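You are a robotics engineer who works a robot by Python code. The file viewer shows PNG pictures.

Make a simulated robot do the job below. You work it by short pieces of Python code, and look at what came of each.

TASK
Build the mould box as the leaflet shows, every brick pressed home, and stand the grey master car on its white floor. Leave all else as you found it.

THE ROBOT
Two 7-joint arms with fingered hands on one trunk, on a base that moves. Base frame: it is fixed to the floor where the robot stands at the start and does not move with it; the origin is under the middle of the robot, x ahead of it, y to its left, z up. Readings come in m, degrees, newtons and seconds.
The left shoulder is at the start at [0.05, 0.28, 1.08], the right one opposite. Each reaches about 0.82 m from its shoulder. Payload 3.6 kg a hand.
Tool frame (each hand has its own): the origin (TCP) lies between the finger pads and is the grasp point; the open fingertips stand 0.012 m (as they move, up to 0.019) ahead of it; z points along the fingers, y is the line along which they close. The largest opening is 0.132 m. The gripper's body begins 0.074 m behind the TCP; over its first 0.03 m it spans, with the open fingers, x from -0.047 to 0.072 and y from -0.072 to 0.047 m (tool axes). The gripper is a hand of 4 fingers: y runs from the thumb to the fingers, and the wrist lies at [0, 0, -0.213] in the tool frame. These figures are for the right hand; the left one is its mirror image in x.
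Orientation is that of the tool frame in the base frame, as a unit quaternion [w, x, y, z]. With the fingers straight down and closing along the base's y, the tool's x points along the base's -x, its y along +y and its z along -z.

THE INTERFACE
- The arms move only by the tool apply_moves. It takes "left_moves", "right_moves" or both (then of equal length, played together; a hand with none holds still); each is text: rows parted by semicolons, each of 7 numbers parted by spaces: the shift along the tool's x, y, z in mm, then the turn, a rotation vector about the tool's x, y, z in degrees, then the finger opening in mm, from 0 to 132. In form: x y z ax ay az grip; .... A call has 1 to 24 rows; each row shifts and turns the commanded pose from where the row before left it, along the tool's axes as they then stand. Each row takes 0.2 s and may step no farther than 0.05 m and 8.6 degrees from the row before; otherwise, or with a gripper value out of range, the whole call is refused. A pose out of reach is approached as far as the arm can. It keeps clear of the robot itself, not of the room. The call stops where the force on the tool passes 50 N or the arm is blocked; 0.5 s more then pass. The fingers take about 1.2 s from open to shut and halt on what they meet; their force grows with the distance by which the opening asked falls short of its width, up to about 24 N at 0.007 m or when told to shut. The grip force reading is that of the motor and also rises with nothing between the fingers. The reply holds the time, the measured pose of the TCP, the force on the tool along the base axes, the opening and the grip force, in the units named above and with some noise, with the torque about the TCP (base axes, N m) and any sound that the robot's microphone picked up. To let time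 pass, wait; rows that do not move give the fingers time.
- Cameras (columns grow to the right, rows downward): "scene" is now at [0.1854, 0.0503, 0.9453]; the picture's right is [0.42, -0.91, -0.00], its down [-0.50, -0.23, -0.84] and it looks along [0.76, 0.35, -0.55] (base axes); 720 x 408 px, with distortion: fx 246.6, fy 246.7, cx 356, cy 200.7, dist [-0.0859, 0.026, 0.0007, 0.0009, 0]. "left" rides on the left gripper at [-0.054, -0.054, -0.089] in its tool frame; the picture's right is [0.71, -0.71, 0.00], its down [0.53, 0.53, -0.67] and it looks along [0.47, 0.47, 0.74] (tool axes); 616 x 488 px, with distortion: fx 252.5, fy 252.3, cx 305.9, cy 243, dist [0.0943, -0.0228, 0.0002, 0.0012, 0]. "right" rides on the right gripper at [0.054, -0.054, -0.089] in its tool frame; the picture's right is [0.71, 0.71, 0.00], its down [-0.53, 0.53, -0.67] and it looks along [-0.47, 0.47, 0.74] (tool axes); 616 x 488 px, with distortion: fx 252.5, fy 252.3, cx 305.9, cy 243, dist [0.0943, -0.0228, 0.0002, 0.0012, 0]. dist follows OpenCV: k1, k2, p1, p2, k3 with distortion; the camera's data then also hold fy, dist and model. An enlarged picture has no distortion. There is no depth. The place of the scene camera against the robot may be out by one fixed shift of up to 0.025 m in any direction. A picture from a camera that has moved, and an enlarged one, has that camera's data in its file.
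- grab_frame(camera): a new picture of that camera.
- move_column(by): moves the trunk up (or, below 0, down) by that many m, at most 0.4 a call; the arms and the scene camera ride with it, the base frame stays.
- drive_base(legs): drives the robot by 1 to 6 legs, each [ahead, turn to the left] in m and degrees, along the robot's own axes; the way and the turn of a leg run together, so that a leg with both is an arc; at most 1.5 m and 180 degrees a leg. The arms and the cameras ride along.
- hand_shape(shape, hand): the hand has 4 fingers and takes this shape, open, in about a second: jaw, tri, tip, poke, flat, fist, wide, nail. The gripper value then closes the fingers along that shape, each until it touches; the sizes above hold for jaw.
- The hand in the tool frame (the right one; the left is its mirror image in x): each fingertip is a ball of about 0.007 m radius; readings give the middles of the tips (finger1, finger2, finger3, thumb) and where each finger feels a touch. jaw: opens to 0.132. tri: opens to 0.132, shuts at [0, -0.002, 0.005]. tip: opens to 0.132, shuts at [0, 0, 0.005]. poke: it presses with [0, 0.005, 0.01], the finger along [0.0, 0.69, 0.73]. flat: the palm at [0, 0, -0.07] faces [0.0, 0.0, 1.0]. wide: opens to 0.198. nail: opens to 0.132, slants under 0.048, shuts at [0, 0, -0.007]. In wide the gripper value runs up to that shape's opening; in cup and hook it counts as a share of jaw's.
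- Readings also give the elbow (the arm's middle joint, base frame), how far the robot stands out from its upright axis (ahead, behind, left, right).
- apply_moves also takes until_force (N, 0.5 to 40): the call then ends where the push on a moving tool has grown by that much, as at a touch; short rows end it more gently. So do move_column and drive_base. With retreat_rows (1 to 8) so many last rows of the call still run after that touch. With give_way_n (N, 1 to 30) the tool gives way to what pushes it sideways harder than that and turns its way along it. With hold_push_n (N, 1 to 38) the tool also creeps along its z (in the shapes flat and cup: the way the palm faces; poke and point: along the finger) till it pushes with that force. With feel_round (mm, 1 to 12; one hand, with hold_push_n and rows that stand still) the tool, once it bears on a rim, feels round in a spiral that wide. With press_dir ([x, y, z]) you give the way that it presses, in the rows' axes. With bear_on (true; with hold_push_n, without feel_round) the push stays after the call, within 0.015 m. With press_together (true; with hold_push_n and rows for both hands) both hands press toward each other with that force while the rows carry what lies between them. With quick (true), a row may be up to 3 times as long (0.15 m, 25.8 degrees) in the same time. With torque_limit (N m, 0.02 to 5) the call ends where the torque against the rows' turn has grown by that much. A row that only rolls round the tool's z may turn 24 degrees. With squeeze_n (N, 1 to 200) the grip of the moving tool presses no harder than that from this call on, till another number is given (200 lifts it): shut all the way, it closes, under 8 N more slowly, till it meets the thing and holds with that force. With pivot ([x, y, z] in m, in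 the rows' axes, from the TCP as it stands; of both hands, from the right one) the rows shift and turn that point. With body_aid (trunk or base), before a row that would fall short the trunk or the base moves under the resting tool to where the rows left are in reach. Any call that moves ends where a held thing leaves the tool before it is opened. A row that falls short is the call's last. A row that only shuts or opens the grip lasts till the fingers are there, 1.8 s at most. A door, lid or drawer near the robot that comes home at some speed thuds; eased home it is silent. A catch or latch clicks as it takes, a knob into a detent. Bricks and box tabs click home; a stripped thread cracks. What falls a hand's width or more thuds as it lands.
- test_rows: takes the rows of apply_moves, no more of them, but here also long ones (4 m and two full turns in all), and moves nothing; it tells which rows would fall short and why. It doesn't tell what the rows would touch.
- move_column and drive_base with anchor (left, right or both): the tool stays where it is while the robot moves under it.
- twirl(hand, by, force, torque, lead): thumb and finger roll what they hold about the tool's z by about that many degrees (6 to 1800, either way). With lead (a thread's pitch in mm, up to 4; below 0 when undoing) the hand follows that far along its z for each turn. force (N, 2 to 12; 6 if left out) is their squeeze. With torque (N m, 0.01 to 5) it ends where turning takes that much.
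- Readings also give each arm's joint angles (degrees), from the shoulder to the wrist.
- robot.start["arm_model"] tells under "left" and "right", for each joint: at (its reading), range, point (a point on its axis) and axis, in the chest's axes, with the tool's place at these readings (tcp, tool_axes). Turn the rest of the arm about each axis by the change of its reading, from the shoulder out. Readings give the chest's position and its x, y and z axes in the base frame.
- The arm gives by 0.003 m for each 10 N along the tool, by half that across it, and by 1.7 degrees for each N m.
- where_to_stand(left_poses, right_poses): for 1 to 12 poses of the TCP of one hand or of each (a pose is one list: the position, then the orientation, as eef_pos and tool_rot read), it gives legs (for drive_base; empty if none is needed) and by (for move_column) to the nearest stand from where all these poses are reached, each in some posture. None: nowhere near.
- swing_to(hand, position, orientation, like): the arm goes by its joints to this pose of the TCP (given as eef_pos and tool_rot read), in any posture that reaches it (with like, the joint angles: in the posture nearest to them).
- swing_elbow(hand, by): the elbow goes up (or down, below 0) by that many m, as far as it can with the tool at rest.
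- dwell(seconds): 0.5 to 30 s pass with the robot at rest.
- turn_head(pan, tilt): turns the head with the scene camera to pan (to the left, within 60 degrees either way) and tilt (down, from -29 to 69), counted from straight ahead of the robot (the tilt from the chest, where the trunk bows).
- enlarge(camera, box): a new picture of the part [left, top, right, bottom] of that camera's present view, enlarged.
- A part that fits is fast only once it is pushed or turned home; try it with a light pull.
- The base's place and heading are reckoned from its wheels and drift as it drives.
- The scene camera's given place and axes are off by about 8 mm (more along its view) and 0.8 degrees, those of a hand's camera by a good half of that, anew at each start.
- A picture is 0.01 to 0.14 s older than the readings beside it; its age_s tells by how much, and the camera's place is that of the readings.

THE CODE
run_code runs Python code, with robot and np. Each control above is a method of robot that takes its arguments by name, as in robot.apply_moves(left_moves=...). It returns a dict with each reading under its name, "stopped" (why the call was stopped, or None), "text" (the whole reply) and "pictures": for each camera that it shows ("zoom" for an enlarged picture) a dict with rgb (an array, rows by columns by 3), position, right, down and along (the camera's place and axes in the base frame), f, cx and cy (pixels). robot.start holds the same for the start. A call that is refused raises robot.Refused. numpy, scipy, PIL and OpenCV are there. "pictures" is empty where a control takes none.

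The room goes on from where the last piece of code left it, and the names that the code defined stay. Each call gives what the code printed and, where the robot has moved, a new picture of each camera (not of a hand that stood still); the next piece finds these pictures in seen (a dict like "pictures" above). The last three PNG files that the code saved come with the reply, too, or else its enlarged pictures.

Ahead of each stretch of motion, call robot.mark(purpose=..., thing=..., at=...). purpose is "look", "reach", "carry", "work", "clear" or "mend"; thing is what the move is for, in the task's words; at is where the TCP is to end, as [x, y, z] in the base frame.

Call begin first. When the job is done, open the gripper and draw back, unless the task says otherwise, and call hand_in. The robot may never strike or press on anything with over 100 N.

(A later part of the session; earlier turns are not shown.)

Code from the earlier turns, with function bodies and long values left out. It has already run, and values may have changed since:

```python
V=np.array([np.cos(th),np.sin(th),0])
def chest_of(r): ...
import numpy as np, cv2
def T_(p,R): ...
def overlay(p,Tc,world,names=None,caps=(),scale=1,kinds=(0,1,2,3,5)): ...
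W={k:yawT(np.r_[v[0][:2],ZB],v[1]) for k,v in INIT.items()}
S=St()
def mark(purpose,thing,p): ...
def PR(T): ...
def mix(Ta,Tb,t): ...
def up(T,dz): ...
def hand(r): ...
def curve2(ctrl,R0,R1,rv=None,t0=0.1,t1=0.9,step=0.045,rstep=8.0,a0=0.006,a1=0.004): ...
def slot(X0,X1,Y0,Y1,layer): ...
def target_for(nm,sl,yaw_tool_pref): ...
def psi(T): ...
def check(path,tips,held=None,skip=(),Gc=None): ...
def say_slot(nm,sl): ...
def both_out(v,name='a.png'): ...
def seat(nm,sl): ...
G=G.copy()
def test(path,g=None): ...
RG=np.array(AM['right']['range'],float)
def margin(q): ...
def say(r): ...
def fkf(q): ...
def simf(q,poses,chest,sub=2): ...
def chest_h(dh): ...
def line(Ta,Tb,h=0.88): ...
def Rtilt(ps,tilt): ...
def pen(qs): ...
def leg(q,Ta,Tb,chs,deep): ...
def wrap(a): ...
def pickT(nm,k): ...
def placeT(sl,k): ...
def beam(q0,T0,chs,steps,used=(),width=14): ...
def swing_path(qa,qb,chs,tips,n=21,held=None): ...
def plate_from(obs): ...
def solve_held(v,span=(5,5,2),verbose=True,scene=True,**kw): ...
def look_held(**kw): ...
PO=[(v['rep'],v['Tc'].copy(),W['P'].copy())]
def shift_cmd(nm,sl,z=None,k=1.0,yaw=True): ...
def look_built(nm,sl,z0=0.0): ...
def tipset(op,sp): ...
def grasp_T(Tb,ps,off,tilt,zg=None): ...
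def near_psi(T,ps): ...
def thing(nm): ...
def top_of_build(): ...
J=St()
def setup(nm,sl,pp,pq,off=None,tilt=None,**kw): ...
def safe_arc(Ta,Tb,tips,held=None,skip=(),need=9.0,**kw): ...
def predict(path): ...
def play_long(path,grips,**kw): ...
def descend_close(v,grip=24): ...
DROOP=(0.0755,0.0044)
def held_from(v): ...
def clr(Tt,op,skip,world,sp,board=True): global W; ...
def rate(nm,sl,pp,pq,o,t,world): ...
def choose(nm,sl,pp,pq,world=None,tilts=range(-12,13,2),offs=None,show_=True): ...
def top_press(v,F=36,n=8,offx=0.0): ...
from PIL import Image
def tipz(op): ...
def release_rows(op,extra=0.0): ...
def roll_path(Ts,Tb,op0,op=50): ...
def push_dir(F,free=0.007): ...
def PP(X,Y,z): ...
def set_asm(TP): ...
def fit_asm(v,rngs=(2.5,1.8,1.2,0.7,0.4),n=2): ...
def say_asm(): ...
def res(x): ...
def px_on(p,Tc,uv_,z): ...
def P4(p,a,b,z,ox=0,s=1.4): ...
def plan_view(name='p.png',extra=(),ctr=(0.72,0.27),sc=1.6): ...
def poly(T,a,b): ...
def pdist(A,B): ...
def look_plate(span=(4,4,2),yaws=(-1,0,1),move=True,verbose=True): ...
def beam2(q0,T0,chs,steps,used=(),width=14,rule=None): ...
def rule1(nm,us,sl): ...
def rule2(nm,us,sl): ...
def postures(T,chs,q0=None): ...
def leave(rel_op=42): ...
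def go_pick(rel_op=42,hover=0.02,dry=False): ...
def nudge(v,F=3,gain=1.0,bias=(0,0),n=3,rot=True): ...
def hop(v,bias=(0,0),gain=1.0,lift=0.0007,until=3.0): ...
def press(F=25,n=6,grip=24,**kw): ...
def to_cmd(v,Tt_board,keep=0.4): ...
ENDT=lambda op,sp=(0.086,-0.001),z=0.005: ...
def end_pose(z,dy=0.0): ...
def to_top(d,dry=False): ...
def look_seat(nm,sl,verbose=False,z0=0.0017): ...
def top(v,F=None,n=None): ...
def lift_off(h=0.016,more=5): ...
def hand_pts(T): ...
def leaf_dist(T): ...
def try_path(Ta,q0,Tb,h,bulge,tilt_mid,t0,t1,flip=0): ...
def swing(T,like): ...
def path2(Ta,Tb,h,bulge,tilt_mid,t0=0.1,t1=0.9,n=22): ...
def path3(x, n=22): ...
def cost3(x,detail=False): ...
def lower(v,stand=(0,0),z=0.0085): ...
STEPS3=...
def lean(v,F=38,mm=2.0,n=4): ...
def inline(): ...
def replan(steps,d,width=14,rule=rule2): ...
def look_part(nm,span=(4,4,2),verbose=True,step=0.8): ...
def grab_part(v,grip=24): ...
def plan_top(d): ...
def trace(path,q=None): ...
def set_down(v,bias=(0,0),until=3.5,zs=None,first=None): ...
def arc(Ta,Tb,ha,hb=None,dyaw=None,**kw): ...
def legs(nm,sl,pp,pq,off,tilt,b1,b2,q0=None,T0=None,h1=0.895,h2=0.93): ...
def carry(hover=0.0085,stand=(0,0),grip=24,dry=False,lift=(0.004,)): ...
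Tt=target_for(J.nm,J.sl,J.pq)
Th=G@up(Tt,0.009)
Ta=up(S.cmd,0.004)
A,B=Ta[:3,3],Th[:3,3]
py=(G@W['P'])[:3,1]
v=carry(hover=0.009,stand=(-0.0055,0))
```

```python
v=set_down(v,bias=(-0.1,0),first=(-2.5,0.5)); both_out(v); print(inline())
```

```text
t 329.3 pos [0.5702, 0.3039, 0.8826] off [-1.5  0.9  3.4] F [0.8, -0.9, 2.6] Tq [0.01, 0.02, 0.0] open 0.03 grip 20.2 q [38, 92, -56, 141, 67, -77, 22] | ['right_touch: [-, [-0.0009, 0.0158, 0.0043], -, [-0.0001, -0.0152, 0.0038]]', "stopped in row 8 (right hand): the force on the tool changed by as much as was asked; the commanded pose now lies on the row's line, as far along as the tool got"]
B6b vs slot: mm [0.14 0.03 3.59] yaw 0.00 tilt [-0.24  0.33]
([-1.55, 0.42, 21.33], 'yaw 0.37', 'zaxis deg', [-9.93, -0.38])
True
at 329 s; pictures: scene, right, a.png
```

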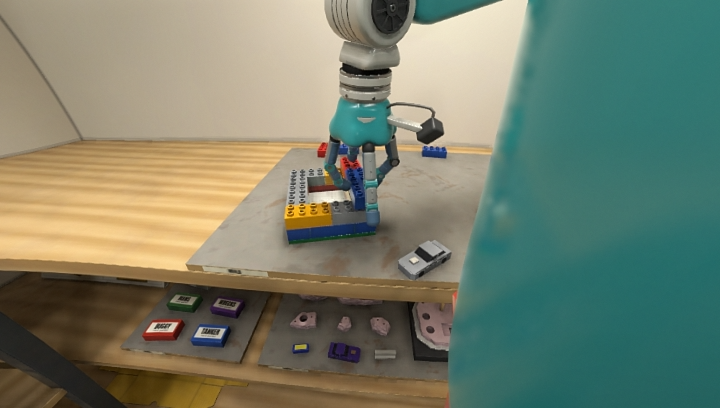

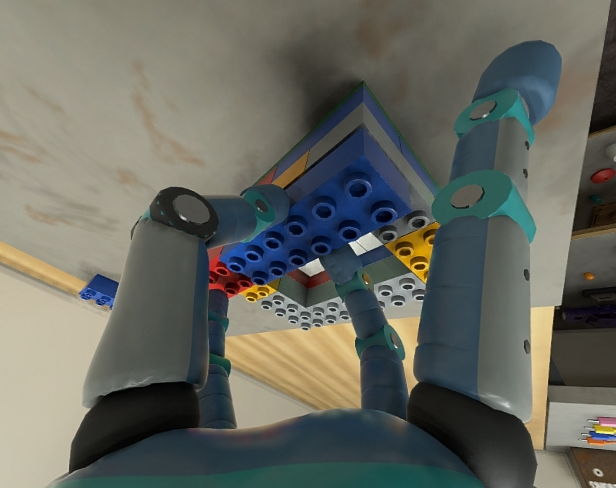

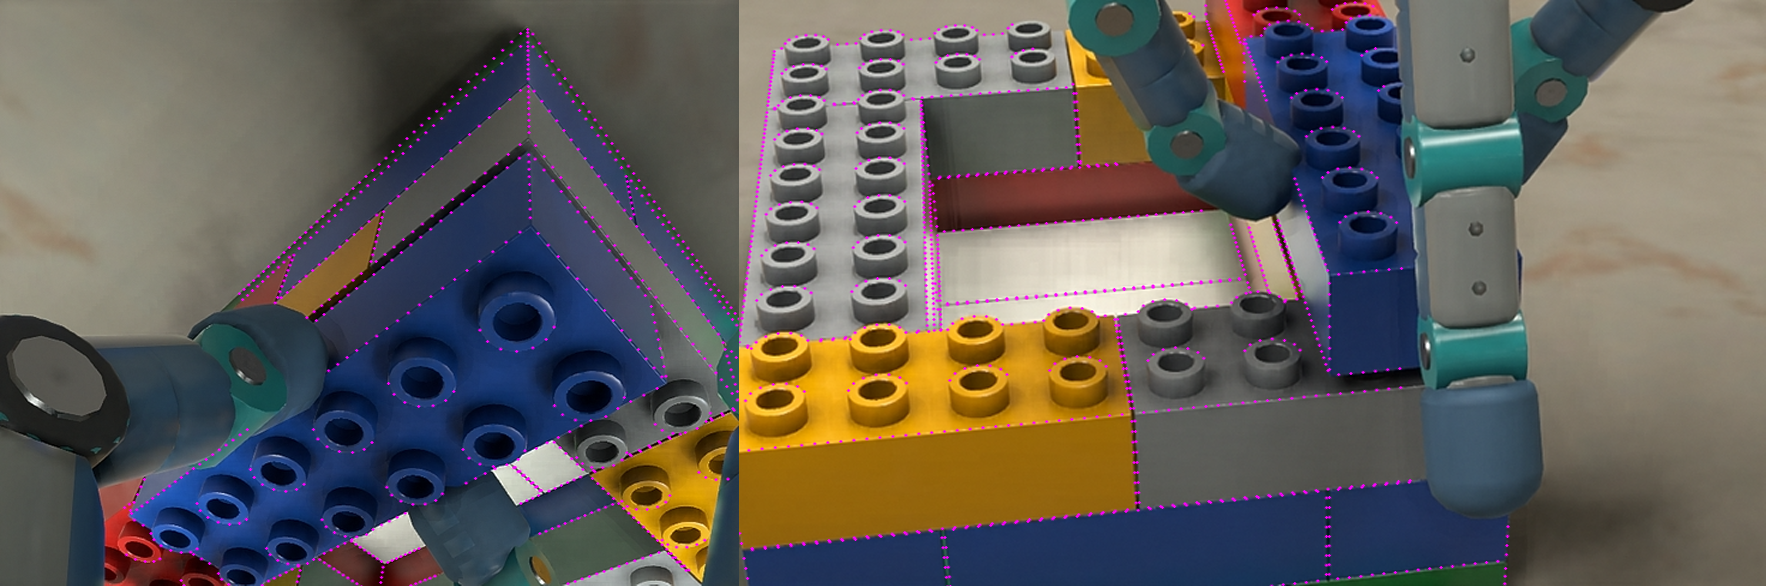

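```python
v=to_top(90)
if v and inline(): v=top(v)
both_out(v)
```

```text
top press psi -143.7 tilt 0.0 idle clear 17.4
([40, 97, -55, 135, 84, -71, -80], 'least margin 3 (j4)', 'err 0.6') [(6.1, 'B6b'), (9.5, 'B6b'), (12.6, 'B6b'), (12.7, 'B6b'), (12.4, 'B6b'), (7.1, 'B6b'), (5.6, 'B6b'), (4.7, 'B6b'), (4.7, 'B6b')]
t 331.8 pos [0.5759, 0.3063, 0.8995] off [ 0.6 -0.4  0.5] F [0.1, 0.3, -0.8] Tq [-0.02, 0.03, 0.02] open 0.0538 grip 0.0 q [39, 97, -53, 135, 84, -72, -80] | []
B6b vs slot: mm [0.04 0.04 3.57] yaw -0.03 tilt [-0.26  0.4 ]
tool over slot [-0.1 -0.8 41.4]
t 332.5 pos [0.5753, 0.3063, 0.895] off [ 0.  -0.8  1. ] F [-0.1, 0.0, 0.2] Tq [0.02, -0.04, -0.01] open 0.0538 grip 0.1 q [38, 96, -53, 134, 84, -71, -80] | ['right_touch: [-, -, -, [0.004, -0.0361, 0.0111]]']
t 334.6 pos [0.5744, 0.3052, 0.8848] off [-0.9 -1.9 -9.2] F [-2.1, 1.3, 34.5] Tq [0.06, -0.17, -0.02] open 0.0528 grip 3.6 q [37, 96, -54, 135, 80, -70, -79] | ['right_mean force: [-1.19, 0.33, 26.54]', 'right_touch: [-, [0.0011, 0.025, 0.0089], -, [0.0021, -0.0271, 0.0088]]', 'heard: click']
t 334.6 open 0.0528 grip 3.6 tips [[83.9, -0.5, -0.1], [0.5, 27.0, 1.1], [-86.1, 0.8, -1.3], [0.1, -26.7, 1.6]] touch [None, [0.0011, 0.025, 0.0089], None, [0.0021, -0.0271, 0.0088]]
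B6b vs slot: mm [ 0.14 -0.    0.05] yaw 0.02 tilt [ 0.06 -0.05]
tool over slot [-1.3 -0.1 27.5]
at 335 s; pictures: scene, right, a.png
```

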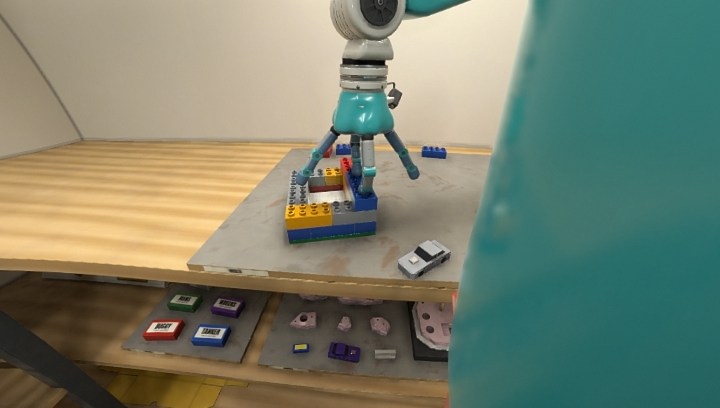

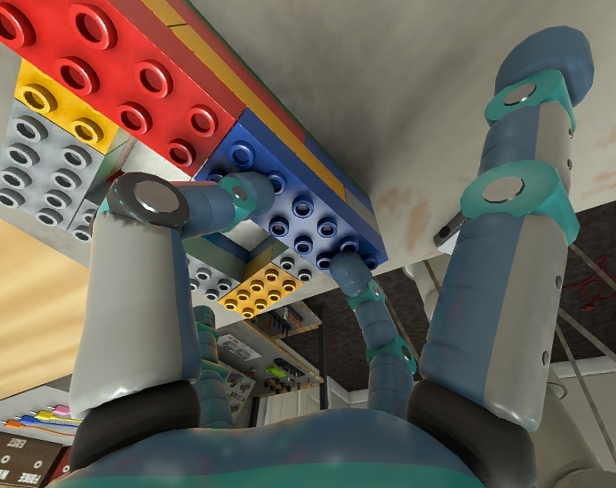

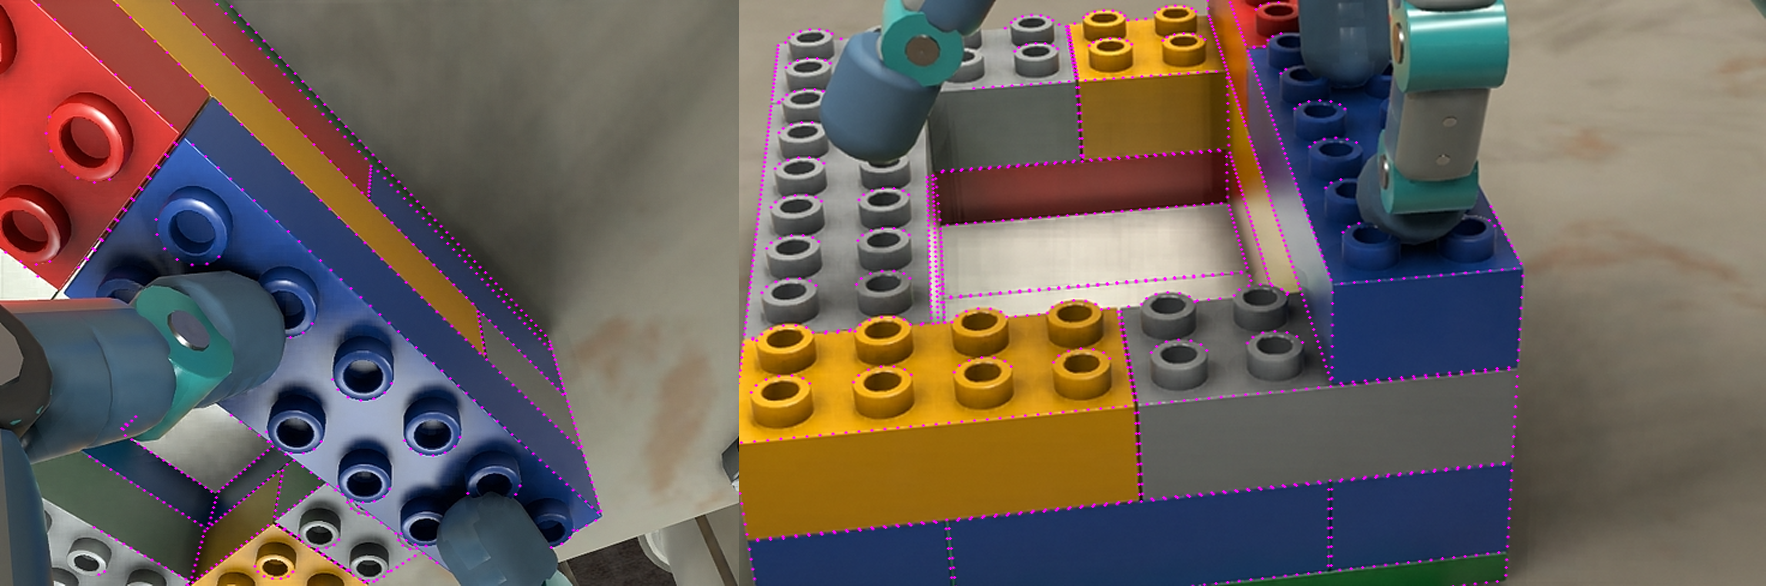

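```python
seat(J.nm,J.sl); v=lift_off(h=0.014,more=3)
sl=(0,2,2,6,2)
for nm,pp,pq in (('B4b',212,217),('B4b',32,37),('B4d',195,217)):
    o,t=choose(nm,sl,pp,pq,offs=range(-6,7,2))
    x=legs(nm,sl,pp,pq,o,t,0,0,h1=0.915); print('   ',{k:v_ for k,v_ in x.items() if k not in('Tq','qe')})
b=replan(STEPS3[8:],0)
Image.fromarray(overlay(v['full'],v['Tc'],W,caps=v['caps'],scale=1.2,kinds=(0,1,2,3))).save('a.png')
```

```text
t 335.7 pos [0.5755, 0.3052, 0.9033] off [1.1 0.  2.5] F [0.7, 0.2, 0.0] Tq [0.02, 0.02, -0.02] open 0.057 grip 0.0 q [39, 97, -52, 135, 84, -72, -80] | []
t 335.7 open 0.057 grip 0.0 tips [[95.9, -0.1, -8.7], [-0.2, 35.1, 5.3], [-95.2, -0.3, -8.9], [0.3, -34.7, 4.4]] touch None
plate [588.5 372.8 816. ] yaw 36.5 slopes [0. 0.] corners [(0, 0, 0.0), (0, 8, 0.0), (10, 0, 0.0), (10, 8, 0.0)]
tool over slot [-1.5 -0.1 44.6]
B4b (0, 2, 2, 6, 2) 211 216 off 0 tilt 0 score 14.5 {'pick': (2.1, 'R4b', 2), 'down': (4.7, 'R4c', 0), 'home': (3.2, 'R4c', 0), 'off': (3.7, 'R4c', 0)}
    {'q1': [56, 61, -56, 27, 88, -78, -152], 'q2': [44, 84, -55, 109, 85, -77, -96], 'm': 11, 'j': 4, 'e': 3.4, 'n': (11, 11), 'jump': 20}
B4b (0, 2, 2, 6, 2) 31 396 off 0 tilt 0 score 14.5 {'pick': (2.1, 'R4b', 0), 'down': (4.7, 'R4c', 2), 'home': (3.2, 'R4c', 2), 'off': (3.7, 'R4c', 2)}
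    {'q1': [59, 93, -72, 144, 48, -71, -162], 'q2': [59, 75, -72, 144, 72, -104, -162], 'm': 0, 'j': 4, 'e': 365.2, 'n': (25, 11), 'jump': 65}
B4d (0, 2, 2, 6, 2) 194 216 off 0 tilt 0 score 14.5 {'pick': (10.5, 'board', 0), 'down': (4.7, 'R4c', 0), 'home': (3.2, 'R4c', 0), 'off': (3.7, 'R4c', 0)}
    {'q1': [27, 96, -67, 60, 120, -59, -145], 'q2': [46, 84, -57, 109, 86, -76, -96], 'm': 9, 'j': 4, 'e': 1.3, 'n': (12, 13), 'jump': 13}
roll 0 [ 39.  97. -52. 135.  84. -72. -80.] 438
   (0, 2, 2, 6, 2) ('B4b', -148, -143, [56, 61, -56, 26, 88, -78, -152], [44, 84, -54, 109, 85, -77, -96], 71, 25)
   (8, 10, 2, 6, 2) ('R4b', 113, -143, [57, 58, -56, 34, 79, -74, -41], [43, 82, -56, 134, 77, -79, -70], 38, 33)
   (6, 10, 0, 2, 2) ('B4d', -165, 127, [27, 95, -66, 60, 120, -59, -146], [48, 74, -57, 125, 78, -83, 19], 29, 45, 'roll', -90)
   (0, 6, 0, 2, 2) ('R6b', 25, 127, [39, 115, -117, 81, 159, -35, -12], [51, 77, -59, 110, 82, -80, 3], 152, 46, 'roll', -90)
at 336 s; pictures: scene, right, a.png
```

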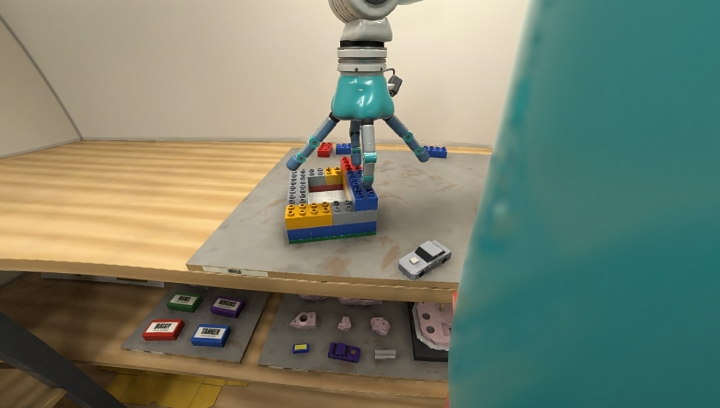

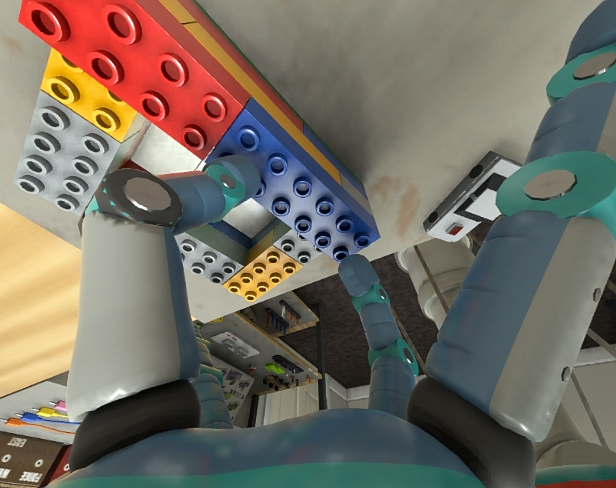

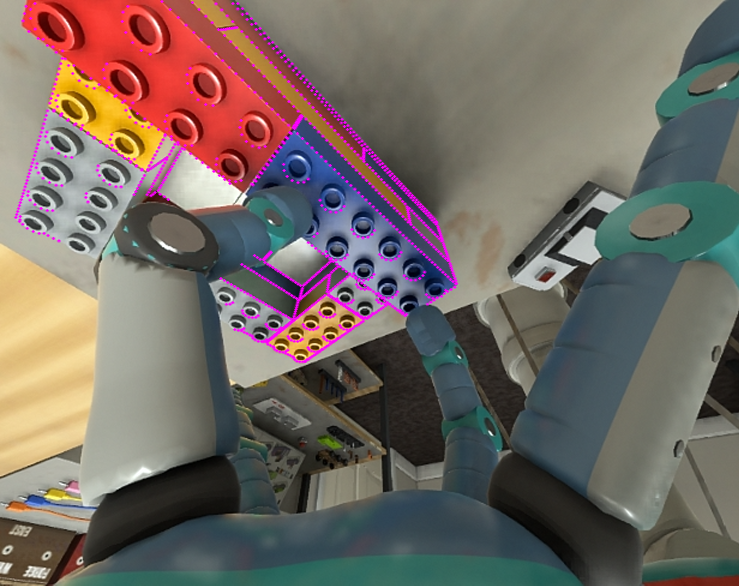

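```python
setup('B4b',sl,212,217,off=0.0,tilt=0)
for o,t in ((0,0),(2,0),(-2,0),(1,-2),(2,-3),(0,-2)): print(o,t,rate(J.nm,J.slt,J.pp,J.pq,o,t,W))
go_pick(dry=True)
```

```text
0 0 (14.5, {'pick': (2.1, 'R4b', 2), 'down': (4.7, 'R4c', 0), 'home': (3.2, 'R4c', 0), 'off': (3.7, 'R4c', 0)})
2 0 (11.959999999999999, {'pick': (1.2, 'R4b', 2), 'down': (6.6, 'R4c', 0), 'home': (5.2, 'R4c', 0), 'off': (5.6, 'R4c', 0)})
-2 0 (14.26, {'pick': (3.1, 'R4b', 2), 'down': (2.8, 'R4c', 0), 'home': (1.2, 'R4c', 0), 'off': (1.9, 'R4c', 0)})
1 -2 (14.27, {'pick': (3.9, 'R4b', 2), 'down': (5.1, 'R4c', 0), 'home': (3.7, 'R4c', 0), 'off': (4.3, 'R4c', 0)})
2 -3 (14.12, {'pick': (4.5, 'R4b', 2), 'down': (5.7, 'R4c', 0), 'home': (4.6, 'R4c', 0), 'off': (5.0, 'R4c', 0)})
0 -2 (14.34, {'pick': (4.2, 'R4b', 2), 'down': (4.1, 'R4c', 0), 'home': (2.8, 'R4c', 0), 'off': (3.3, 'R4c', 0)})
arc h 0.913 clear 16.1 rows 10 ([56, 61, -56, 27, 88, -78, -152], 'least margin 11 (j4)', 'err 3.4')
at 336 s; pictures: none, as the robot has not moved
```

```python
import inspect, time
J.off=0.001; J.tilt=-2
v=go_pick()
```

```text
arc h 0.913 clear 16.1 rows 10 ([54, 63, -55, 29, 90, -77, -152], 'least margin 11 (j4)', 'err 3.3')
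t 338.2 pos [0.8507, 0.4789, 0.8564] off [-0.8 -1.7  1.6] F [0.6, 0.1, 0.2] Tq [0.01, 0.02, 0.01] open 0.0415 grip 0.0 q [54, 66, -52, 36, 88, -80, -148] | []
fit px: {'B4b': (0.65, 307)}
B4b seen off by [-0.8  1.5  0.6] yaw -0.21 in tool ([-2.24, -1.74, 44.45], 'yaw 0.28', 'zaxis deg', [-1.68, 0.1])
at 338 s; pictures: scene, right, 1348_zoom.png
```

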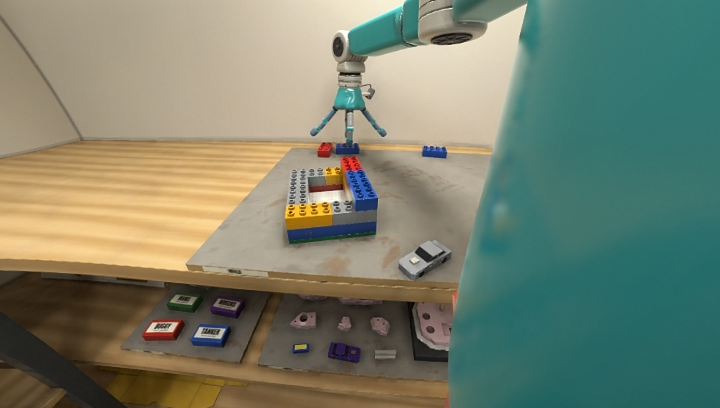

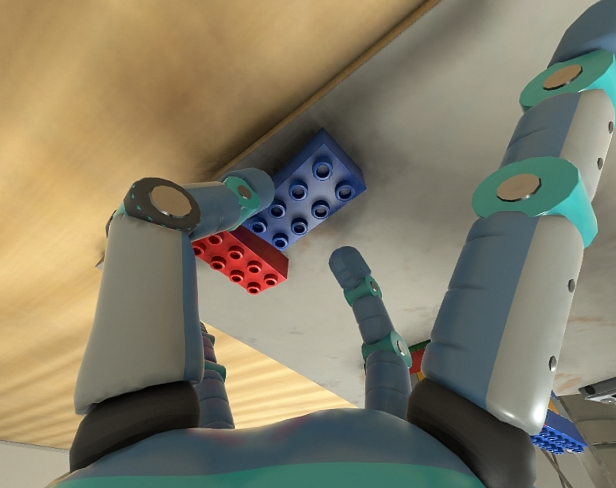

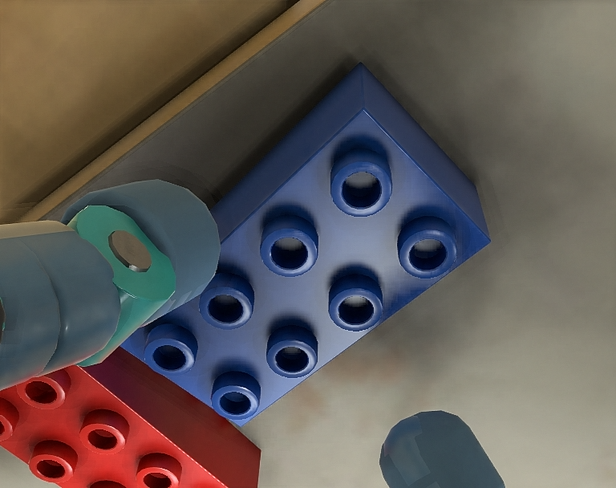

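```python
v=grab_part(v)
if v is not None:
    v=carry(hover=0.009,stand=(0,0.005))
```

```text
t 340.4 pos [0.8506, 0.4817, 0.8345] off [-0.5 -0.9  0.6] F [0.6, -0.3, -0.1] Tq [-0.02, -0.01, 0.02] open 0.0298 grip 19.7 q [53, 63, -52, 30, 88, -78, -151] | ['right_touch: [-, [0.0002, 0.0178, 0.0039], -, [-0.0002, -0.0143, 0.0041]]']
t 340.4 open 0.0298 grip 19.7 tips [[87.2, 0.1, -1.7], [0.6, 19.3, 3.8], [-87.3, -0.2, -1.3], [-0.3, -19.0, 3.9]] touch [None, [0.0002, 0.0178, 0.0039], None, [-0.0002, -0.0143, 0.0041]]
fit px: {'B4b': (0.45, 299)}
B4b seen off by [-0.6  2.   2.6] yaw -0.22 in tool ([-1.3, 0.71, 20.73], 'yaw 0.48', 'zaxis deg', [-2.12, -0.05])
arc h 0.923 clear 9.3 rows 12 ([41, 83, -51, 109, 84, -76, -97], 'least margin 20 (j7)', 'err 1.4')
t 343.1 pos [0.6236, 0.4069, 0.8862] off [ 1.5  0.5 -0.5] F [0.4, -0.2, 0.4] Tq [-0.01, -0.01, -0.03] open 0.0299 grip 19.8 q [43, 85, -53, 110, 86, -75, -97] | ['right_touch: [-, [-0.0002, 0.0161, 0.0038], -, [-0.0002, -0.0147, 0.0047]]']
t 343.1 open 0.0299 grip 19.8 tips [[79.6, -0.8, 2.5], [0.6, 19.3, 3.8], [-75.9, -0.2, 3.5], [0.6, -18.0, 4.4]] touch [None, [-0.0002, 0.0161, 0.0038], None, [-0.0002, -0.0147, 0.0047]]
coarse [ 0.  0. -1.] 0.683 0.796
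fit px: {'Y4a': (0.81, 60), 'G4a': (0.15, 20), 'Y4b': (0.09, 133), 'G4b': (0.13, 51), 'P': (0.15, 87), 'R4c': (0.43, 478), 'G6': (0.21, 227), 'R6a': (0.36, 42), 'R4d': (0.24, 64), 'B6b': (0.14, 12), 'T4c': (0.18, 94), 'T4a': (0.62, 54)}
fit px: {'B4b': (0.48, 768)}
held moved by ([0.0, 0.4, 0.3], [0.86, -0.47, 0.15])
vision-cmd ([1.7, 0.1, -1.2], [-0.15, 0.15, 0.06]) in tool ([-1.28, 0.27, 20.4], 'yaw 0.33', 'zaxis deg', [-2.59, 0.81])
B4b vs slot: mm [ 3.96 -1.78  8.15] yaw 0.21 tilt [0.49 0.66]
at 343 s; pictures: scene, right, a.png
```

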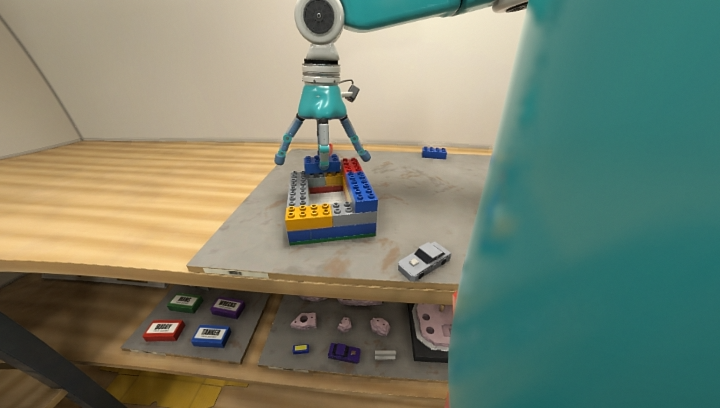

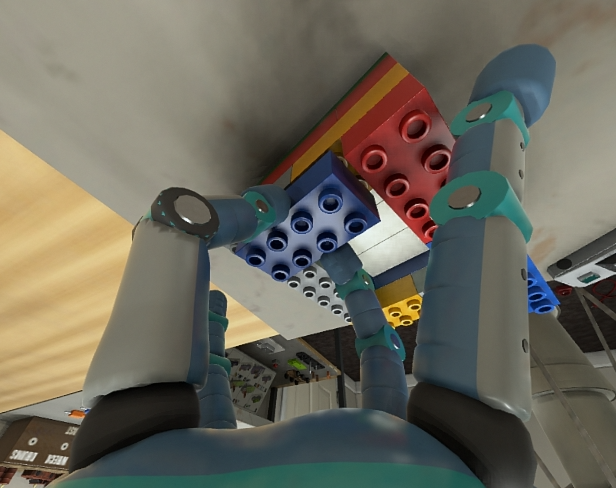

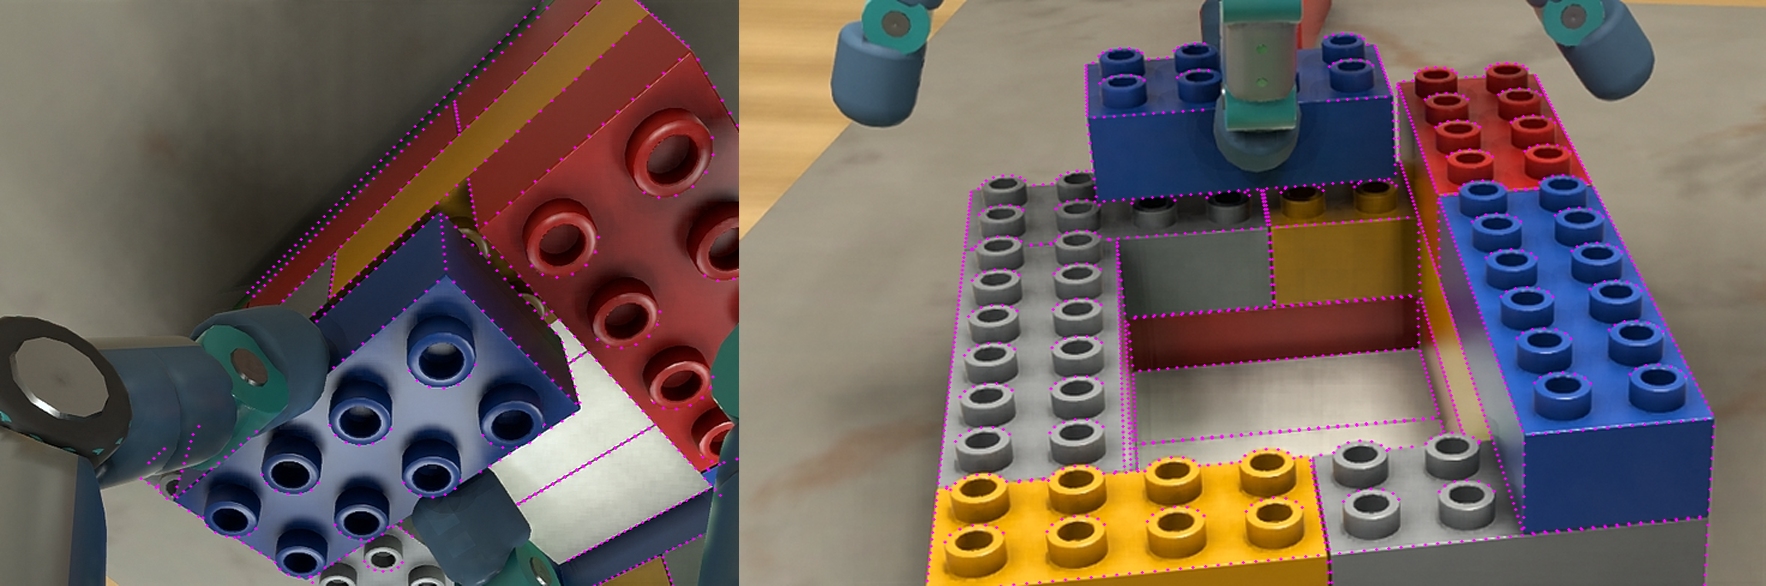

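```python
v=set_down(v)
if inline(): v=press(27,n=7)
print(getattr(J,'click',None))
```

```text
t 344.7 pos [0.6248, 0.4022, 0.8802] off [ 0.5 -0.3  2. ] F [-0.7, -0.6, 3.6] Tq [-0.02, 0.01, -0.03] open 0.0296 grip 19.6 q [42, 86, -53, 110, 86, -73, -98] | ['right_touch: [-, [-0.0002, 0.0169, 0.0037], -, [-0.0001, -0.015, 0.0037]]']
B4b vs slot: mm [ 0.04 -0.15  3.49] yaw 0.07 tilt [-0.09  0.53]
([-1.26, 0.28, 19.97], 'yaw 0.56', 'zaxis deg', [-2.62, 1.06])
t 346.5 pos [0.6248, 0.402, 0.8709] off [ 0.5 -0.5 -7.3] F [-0.4, 1.5, 20.7] Tq [0.03, 0.01, 0.03] open 0.0328 grip 24.2 q [41, 85, -53, 110, 85, -72, -98] | ['right_mean force: [-0.07, 0.04, 17.97]', 'right_touch: [-, [-0.0001, 0.017, 0.0043], -, [-0.0006, -0.0151, 0.0029]]', 'heard: click']
t 346.5 open 0.0328 grip 24.2 tips [[79.6, -0.8, 2.5], [0.2, 19.5, 3.3], [-75.9, -0.2, 3.5], [0.6, -18.0, 4.4]] touch [None, [-0.0001, 0.017, 0.0043], None, [-0.0006, -0.0151, 0.0029]]
B4b vs slot: mm [ 0.   -0.11 -0.04] yaw 0.05 tilt [0.16 0.52]
True
at 347 s; pictures: scene, right, 1375_zoom.png, 1376_zoom.png, 1378_zoom.png
```

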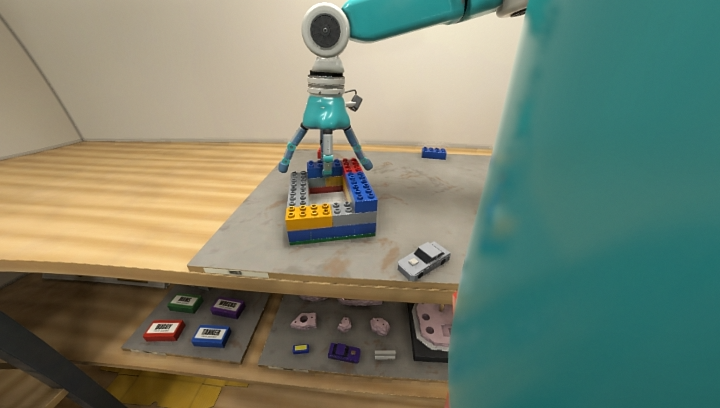

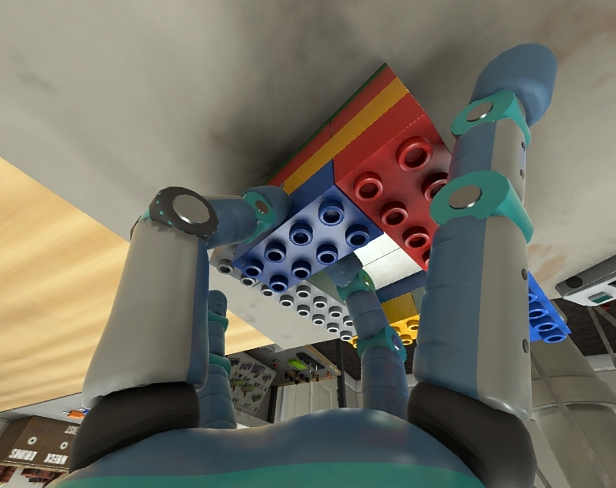

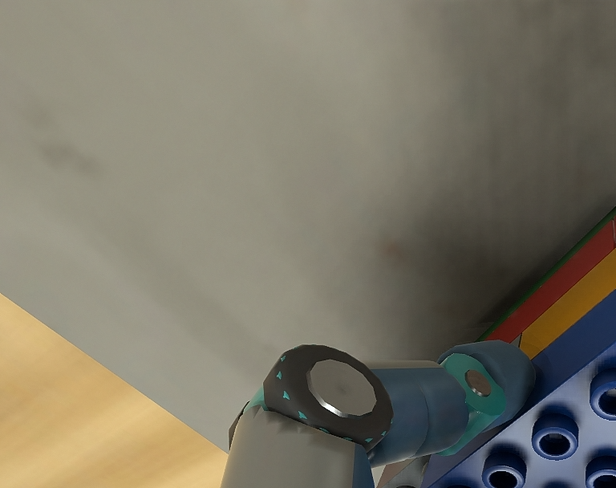

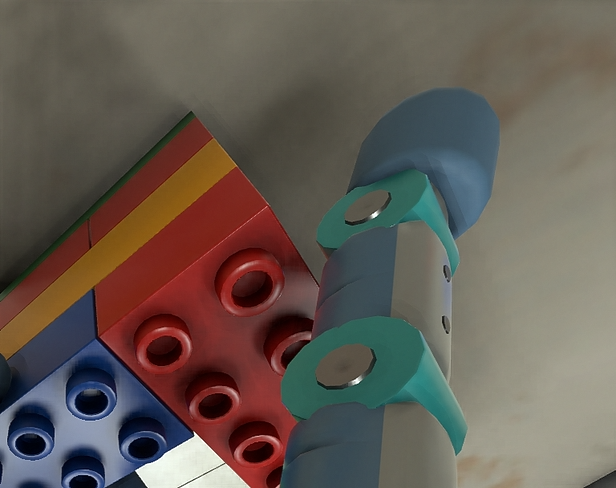

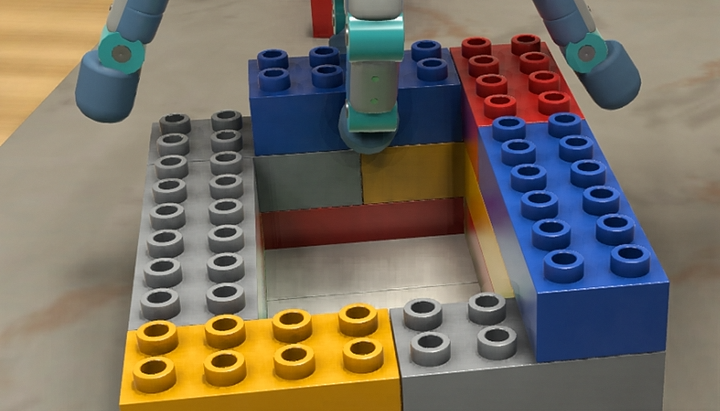

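```python
seat(J.nm,J.sl); plate_from(PO[-2:])
for k in ('R4b','B4d','R6b','P'):
    T=W[k]; print(k,np.round(T[:3,3]*1e3,1),np.round(np.degrees(np.arctan2(T[1,0],T[0,0])),1))
```

```text
R4b [835.3 535.  816. ] 22.5
B4d [955.6 261.8 816. ] -75.6
R6b [937.   50.6 816. ] -65.7
P [587.3 373.6 816. ] 36.2
at 347 s; pictures: none, as the robot has not moved
```

```python
sl=(8,10,2,6,2)
for pp,pq in ((113,-143),(293,217),(113,37),(293,37)):
    for tilt in (-8,-4,0,4,8):
        for off in (0,):
            r_=rate('R4b',sl,near_psi(W['R4b'],pp),near_psi(W['P']@slot(*sl),pq),off,tilt,W)
            L=legs('R4b',sl,pp,pq,off*1e-3,tilt,0,0)
            print(pp,pq,tilt,off,round(r_[0],1),r_[1] and {k:v[0] for k,v in r_[1].items()},{k:L[k] for k in ('q1','q2','m','j','e','n','jump')})
```

```text
113 -143 -8 0 13.9 {'pick': 7.5, 'down': 2.8, 'home': 2.0, 'off': 2.4} {'q1': [56, 58, -55, 36, 78, -73, -40], 'q2': [37, 88, -54, 137, 74, -68, -71], 'm': 6, 'j': 4, 'e': 0.7, 'n': (16, 18), 'jump': 10}
113 -143 -4 0 14.2 {'pick': 10.5, 'down': 3.5, 'home': 2.5, 'off': 2.9} {'q1': [61, 52, -56, 20, 81, -76, -50], 'q2': [40, 85, -54, 135, 76, -74, -70], 'm': 7, 'j': 4, 'e': 0.7, 'n': (16, 18), 'jump': 12}
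113 -143 0 0 14.5 {'pick': 10.5, 'down': 4.7, 'home': 3.2, 'off': 3.7} {'q1': [61, 56, -64, 24, 92, -77, -49], 'q2': [85, 49, -65, 6, 100, -104, -75], 'm': 3, 'j': 4, 'e': 333.6, 'n': (16, 18), 'jump': 16}
113 -143 4 0 14.2 {'pick': 10.5, 'down': 6.2, 'home': 4.2, 'off': 4.9} {'q1': [66, 54, -88, 18, 116, -77, -54], 'q2': [76, 49, -111, 8, 125, -79, -98], 'm': 5, 'j': 4, 'e': 370.2, 'n': (16, 18), 'jump': 120}
113 -143 8 0 13.9 {'pick': 7.5, 'down': 7.8, 'home': 4.9, 'off': 5.8} {'q1': [65, 62, -86, 32, 115, -77, -49], 'q2': [74, 80, -92, 130, 84, -74, -66], 'm': 7, 'j': 4, 'e': 374.0, 'n': (16, 18), 'jump': 50}
293 217 -8 0 13.9 {'pick': 7.5, 'down': 2.8, 'home': 2.0, 'off': 2.4} {'q1': [49, 77, -53, 104, 89, -82, -167], 'q2': [36, 88, -52, 137, 74, -69, -71], 'm': 5, 'j': 7, 'e': 264.3, 'n': (13, 15), 'jump': 16}
293 217 -4 0 14.2 {'pick': 10.5, 'down': 3.5, 'home': 2.5, 'off': 2.9} {'q1': [29, 75, -21, 108, 82, -96, -171], 'q2': [70, 89, -91, 136, 76, -61, -67], 'm': 0, 'j': 7, 'e': 288.5, 'n': (13, 15), 'jump': 64}
293 217 0 0 14.5 {'pick': 10.5, 'down': 4.7, 'home': 3.2, 'off': 3.7} {'q1': [72, 78, -90, 98, 94, -67, -169], 'q2': [17, 60, -19, 132, 67, -107, -79], 'm': 2, 'j': 7, 'e': 222.5, 'n': (13, 15), 'jump': 67}
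293 217 4 0 14.2 {'pick': 10.5, 'down': 6.2, 'home': 4.2, 'off': 4.9} {'q1': [51, 78, -55, 104, 86, -81, -167], 'q2': [45, 79, -57, 132, 78, -85, -69], 'm': 1, 'j': 7, 'e': 240.2, 'n': (13, 15), 'jump': 15}
293 217 8 0 13.9 {'pick': 7.5, 'down': 7.8, 'home': 4.9, 'off': 5.8} {'q1': [51, 80, -56, 101, 82, -81, -171], 'q2': [90, 79, -111, 130, 86, -65, -65], 'm': 1, 'j': 7, 'e': 201.2, 'n': (13, 15), 'jump': 51}
113 37 -8 0 13.9 {'pick': 7.5, 'down': 7.8, 'home': 4.9, 'off': 5.8} {'q1': [56, 58, -55, 36, 78, -73, -40], 'q2': [43, 75, -53, 129, 79, -92, 111], 'm': 13, 'j': 4, 'e': 0.8, 'n': (16, 15), 'jump': 15}
113 37 -4 0 14.2 {'pick': 10.5, 'down': 6.2, 'home': 4.2, 'off': 4.9} {'q1': [61, 52, -56, 20, 81, -76, -50], 'q2': [42, 78, -54, 131, 78, -86, 110], 'm': 11, 'j': 4, 'e': 1.0, 'n': (16, 15), 'jump': 16}
113 37 0 0 14.5 {'pick': 10.5, 'down': 4.7, 'home': 3.2, 'off': 3.7} {'q1': [61, 56, -64, 24, 92, -77, -49], 'q2': [45, 76, 1, 6, 53, -84, -37], 'm': 3, 'j': 4, 'e': 498.0, 'n': (16, 15), 'jump': 97}
113 37 4 0 14.2 {'pick': 10.5, 'down': 3.5, 'home': 2.5, 'off': 2.9} {'q1': [66, 54, -88, 18, 116, -77, -54], 'q2': [78, 89, -100, 136, 76, -58, 114], 'm': 7, 'j': 4, 'e': 24.4, 'n': (16, 15), 'jump': 19}
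113 37 8 0 13.9 {'pick': 7.5, 'down': 2.8, 'home': 2.0, 'off': 2.4} {'q1': [65, 62, -86, 32, 115, -77, -49], 'q2': [74, 92, -97, 137, 73, -55, 114], 'm': 5, 'j': 4, 'e': 343.4, 'n': (16, 15), 'jump': 48}
293 37 -8 0 13.9 {'pick': 7.5, 'down': 7.8, 'home': 4.9, 'off': 5.8} {'q1': [49, 77, -53, 104, 89, -82, -167], 'q2': [49, 77, -53, 121, 89, -82, -167], 'm': 5, 'j': 7, 'e': 304.4, 'n': (13, 18), 'jump': 14}
293 37 -4 0 14.2 {'pick': 10.5, 'down': 6.2, 'home': 4.2, 'off': 4.9} {'q1': [29, 75, -21, 108, 82, -96, -171], 'q2': [28, 75, -21, 144, 82, -96, -171], 'm': 0, 'j': 4, 'e': 288.5, 'n': (13, 18), 'jump': 51}
293 37 0 0 14.5 {'pick': 10.5, 'down': 4.7, 'home': 3.2, 'off': 3.7} {'q1': [72, 78, -90, 98, 94, -67, -169], 'q2': [72, 20, -90, 144, 66, -97, -169], 'm': 0, 'j': 4, 'e': 297.8, 'n': (13, 18), 'jump': 27}
293 37 4 0 14.2 {'pick': 10.5, 'down': 3.5, 'home': 2.5, 'off': 2.9} {'q1': [51, 78, -55, 104, 86, -81, -167], 'q2': [51, 78, -55, 132, 86, -81, -167], 'm': 5, 'j': 7, 'e': 293.6, 'n': (13, 18), 'jump': 13}
293 37 8 0 13.9 {'pick': 7.5, 'down': 2.8, 'home': 2.0, 'off': 2.4} {'q1': [51, 80, -56, 101, 82, -81, -171], 'q2': [51, 76, -56, 144, 63, -75, -171], 'm': 0, 'j': 4, 'e': 246.2, 'n': (13, 18), 'jump': 12}
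at 347 s; pictures: none, as the robot has not moved
```

```python
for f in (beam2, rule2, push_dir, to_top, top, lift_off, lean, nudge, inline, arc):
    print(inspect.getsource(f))
print(STEPS3)
```

```text
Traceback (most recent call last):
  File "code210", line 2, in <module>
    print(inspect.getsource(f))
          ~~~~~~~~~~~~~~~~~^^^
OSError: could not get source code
at 347 s; pictures: none, as the robot has not moved
```

```python
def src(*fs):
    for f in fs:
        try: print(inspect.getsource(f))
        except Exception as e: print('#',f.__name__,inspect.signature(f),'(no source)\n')
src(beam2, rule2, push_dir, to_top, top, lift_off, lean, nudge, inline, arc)
print(STEPS3)
```

```text
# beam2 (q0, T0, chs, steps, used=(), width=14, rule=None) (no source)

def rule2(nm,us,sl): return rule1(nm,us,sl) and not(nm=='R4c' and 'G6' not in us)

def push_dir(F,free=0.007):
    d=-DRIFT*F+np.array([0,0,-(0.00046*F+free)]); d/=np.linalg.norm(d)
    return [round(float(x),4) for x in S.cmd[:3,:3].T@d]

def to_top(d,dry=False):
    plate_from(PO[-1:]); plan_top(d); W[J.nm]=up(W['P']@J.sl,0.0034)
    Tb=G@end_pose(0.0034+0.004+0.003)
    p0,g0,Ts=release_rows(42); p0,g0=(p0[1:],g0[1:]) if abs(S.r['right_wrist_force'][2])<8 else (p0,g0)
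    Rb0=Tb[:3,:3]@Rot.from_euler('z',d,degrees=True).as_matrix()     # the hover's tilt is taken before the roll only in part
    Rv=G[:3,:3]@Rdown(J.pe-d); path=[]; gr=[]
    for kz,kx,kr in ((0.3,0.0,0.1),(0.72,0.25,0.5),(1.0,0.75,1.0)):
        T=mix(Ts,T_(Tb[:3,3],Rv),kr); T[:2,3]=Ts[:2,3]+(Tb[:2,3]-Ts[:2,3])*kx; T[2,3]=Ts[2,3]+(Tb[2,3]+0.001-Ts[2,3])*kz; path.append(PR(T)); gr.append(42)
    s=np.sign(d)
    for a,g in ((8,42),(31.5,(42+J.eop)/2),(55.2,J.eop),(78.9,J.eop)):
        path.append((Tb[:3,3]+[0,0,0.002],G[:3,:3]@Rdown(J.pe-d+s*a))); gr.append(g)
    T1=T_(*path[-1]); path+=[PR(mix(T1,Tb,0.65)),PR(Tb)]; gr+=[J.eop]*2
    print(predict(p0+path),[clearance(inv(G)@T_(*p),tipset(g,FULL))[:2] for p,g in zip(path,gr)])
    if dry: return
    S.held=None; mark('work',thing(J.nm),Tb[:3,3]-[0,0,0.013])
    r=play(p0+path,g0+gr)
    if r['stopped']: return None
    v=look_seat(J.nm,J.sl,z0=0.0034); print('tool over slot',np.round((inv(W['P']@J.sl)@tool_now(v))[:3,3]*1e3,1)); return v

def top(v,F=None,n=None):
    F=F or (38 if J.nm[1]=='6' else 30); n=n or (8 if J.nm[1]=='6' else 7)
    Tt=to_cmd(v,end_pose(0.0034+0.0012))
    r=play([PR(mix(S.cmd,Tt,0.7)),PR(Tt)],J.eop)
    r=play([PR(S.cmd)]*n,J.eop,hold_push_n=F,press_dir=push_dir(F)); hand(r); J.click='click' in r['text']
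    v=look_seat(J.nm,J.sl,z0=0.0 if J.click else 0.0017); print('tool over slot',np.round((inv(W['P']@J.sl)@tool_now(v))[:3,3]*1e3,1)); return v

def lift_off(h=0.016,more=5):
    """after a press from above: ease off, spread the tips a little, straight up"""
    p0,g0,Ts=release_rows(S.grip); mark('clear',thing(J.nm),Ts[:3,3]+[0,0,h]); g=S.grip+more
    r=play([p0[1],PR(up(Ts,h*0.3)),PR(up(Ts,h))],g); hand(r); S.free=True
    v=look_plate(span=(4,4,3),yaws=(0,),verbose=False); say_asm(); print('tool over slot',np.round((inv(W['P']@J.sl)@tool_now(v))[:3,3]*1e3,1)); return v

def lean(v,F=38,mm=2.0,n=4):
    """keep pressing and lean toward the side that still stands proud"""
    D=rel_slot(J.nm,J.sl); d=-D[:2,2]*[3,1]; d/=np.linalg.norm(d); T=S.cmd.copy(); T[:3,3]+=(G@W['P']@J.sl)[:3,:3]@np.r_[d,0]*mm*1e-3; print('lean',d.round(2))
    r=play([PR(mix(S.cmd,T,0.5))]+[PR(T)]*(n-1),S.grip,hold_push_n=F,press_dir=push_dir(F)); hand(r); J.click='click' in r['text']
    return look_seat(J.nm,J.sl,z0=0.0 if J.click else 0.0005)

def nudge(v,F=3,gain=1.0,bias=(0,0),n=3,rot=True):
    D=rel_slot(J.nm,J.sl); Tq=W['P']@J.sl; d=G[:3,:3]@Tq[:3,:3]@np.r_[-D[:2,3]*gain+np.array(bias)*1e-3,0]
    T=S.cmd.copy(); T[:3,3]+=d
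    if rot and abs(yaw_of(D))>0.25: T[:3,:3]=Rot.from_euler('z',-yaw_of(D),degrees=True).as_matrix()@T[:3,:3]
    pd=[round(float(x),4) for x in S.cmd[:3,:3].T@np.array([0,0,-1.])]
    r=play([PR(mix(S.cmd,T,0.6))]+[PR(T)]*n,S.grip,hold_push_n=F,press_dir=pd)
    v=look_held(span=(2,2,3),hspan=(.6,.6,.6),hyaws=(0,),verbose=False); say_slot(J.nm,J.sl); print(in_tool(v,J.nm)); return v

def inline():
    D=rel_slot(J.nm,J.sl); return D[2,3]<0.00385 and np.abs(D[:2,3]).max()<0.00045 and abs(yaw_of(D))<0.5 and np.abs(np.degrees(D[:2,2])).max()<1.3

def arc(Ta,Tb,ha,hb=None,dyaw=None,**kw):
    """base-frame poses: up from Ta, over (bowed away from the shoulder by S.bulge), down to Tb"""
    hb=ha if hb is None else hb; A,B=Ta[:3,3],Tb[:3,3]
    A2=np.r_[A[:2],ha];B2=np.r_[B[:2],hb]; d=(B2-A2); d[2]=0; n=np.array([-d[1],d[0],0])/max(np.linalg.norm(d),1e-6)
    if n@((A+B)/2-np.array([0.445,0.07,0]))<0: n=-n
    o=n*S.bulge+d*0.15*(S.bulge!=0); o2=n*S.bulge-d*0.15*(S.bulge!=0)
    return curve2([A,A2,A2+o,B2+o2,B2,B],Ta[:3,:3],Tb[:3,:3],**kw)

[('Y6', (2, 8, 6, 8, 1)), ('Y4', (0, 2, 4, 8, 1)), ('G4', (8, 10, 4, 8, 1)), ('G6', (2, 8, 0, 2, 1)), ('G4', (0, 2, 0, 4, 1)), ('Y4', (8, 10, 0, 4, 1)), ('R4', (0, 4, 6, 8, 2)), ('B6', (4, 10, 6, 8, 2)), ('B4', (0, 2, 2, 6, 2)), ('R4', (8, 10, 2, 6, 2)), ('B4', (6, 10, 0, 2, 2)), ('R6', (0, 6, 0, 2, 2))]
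at 347 s; pictures: none, as the robot has not moved
```

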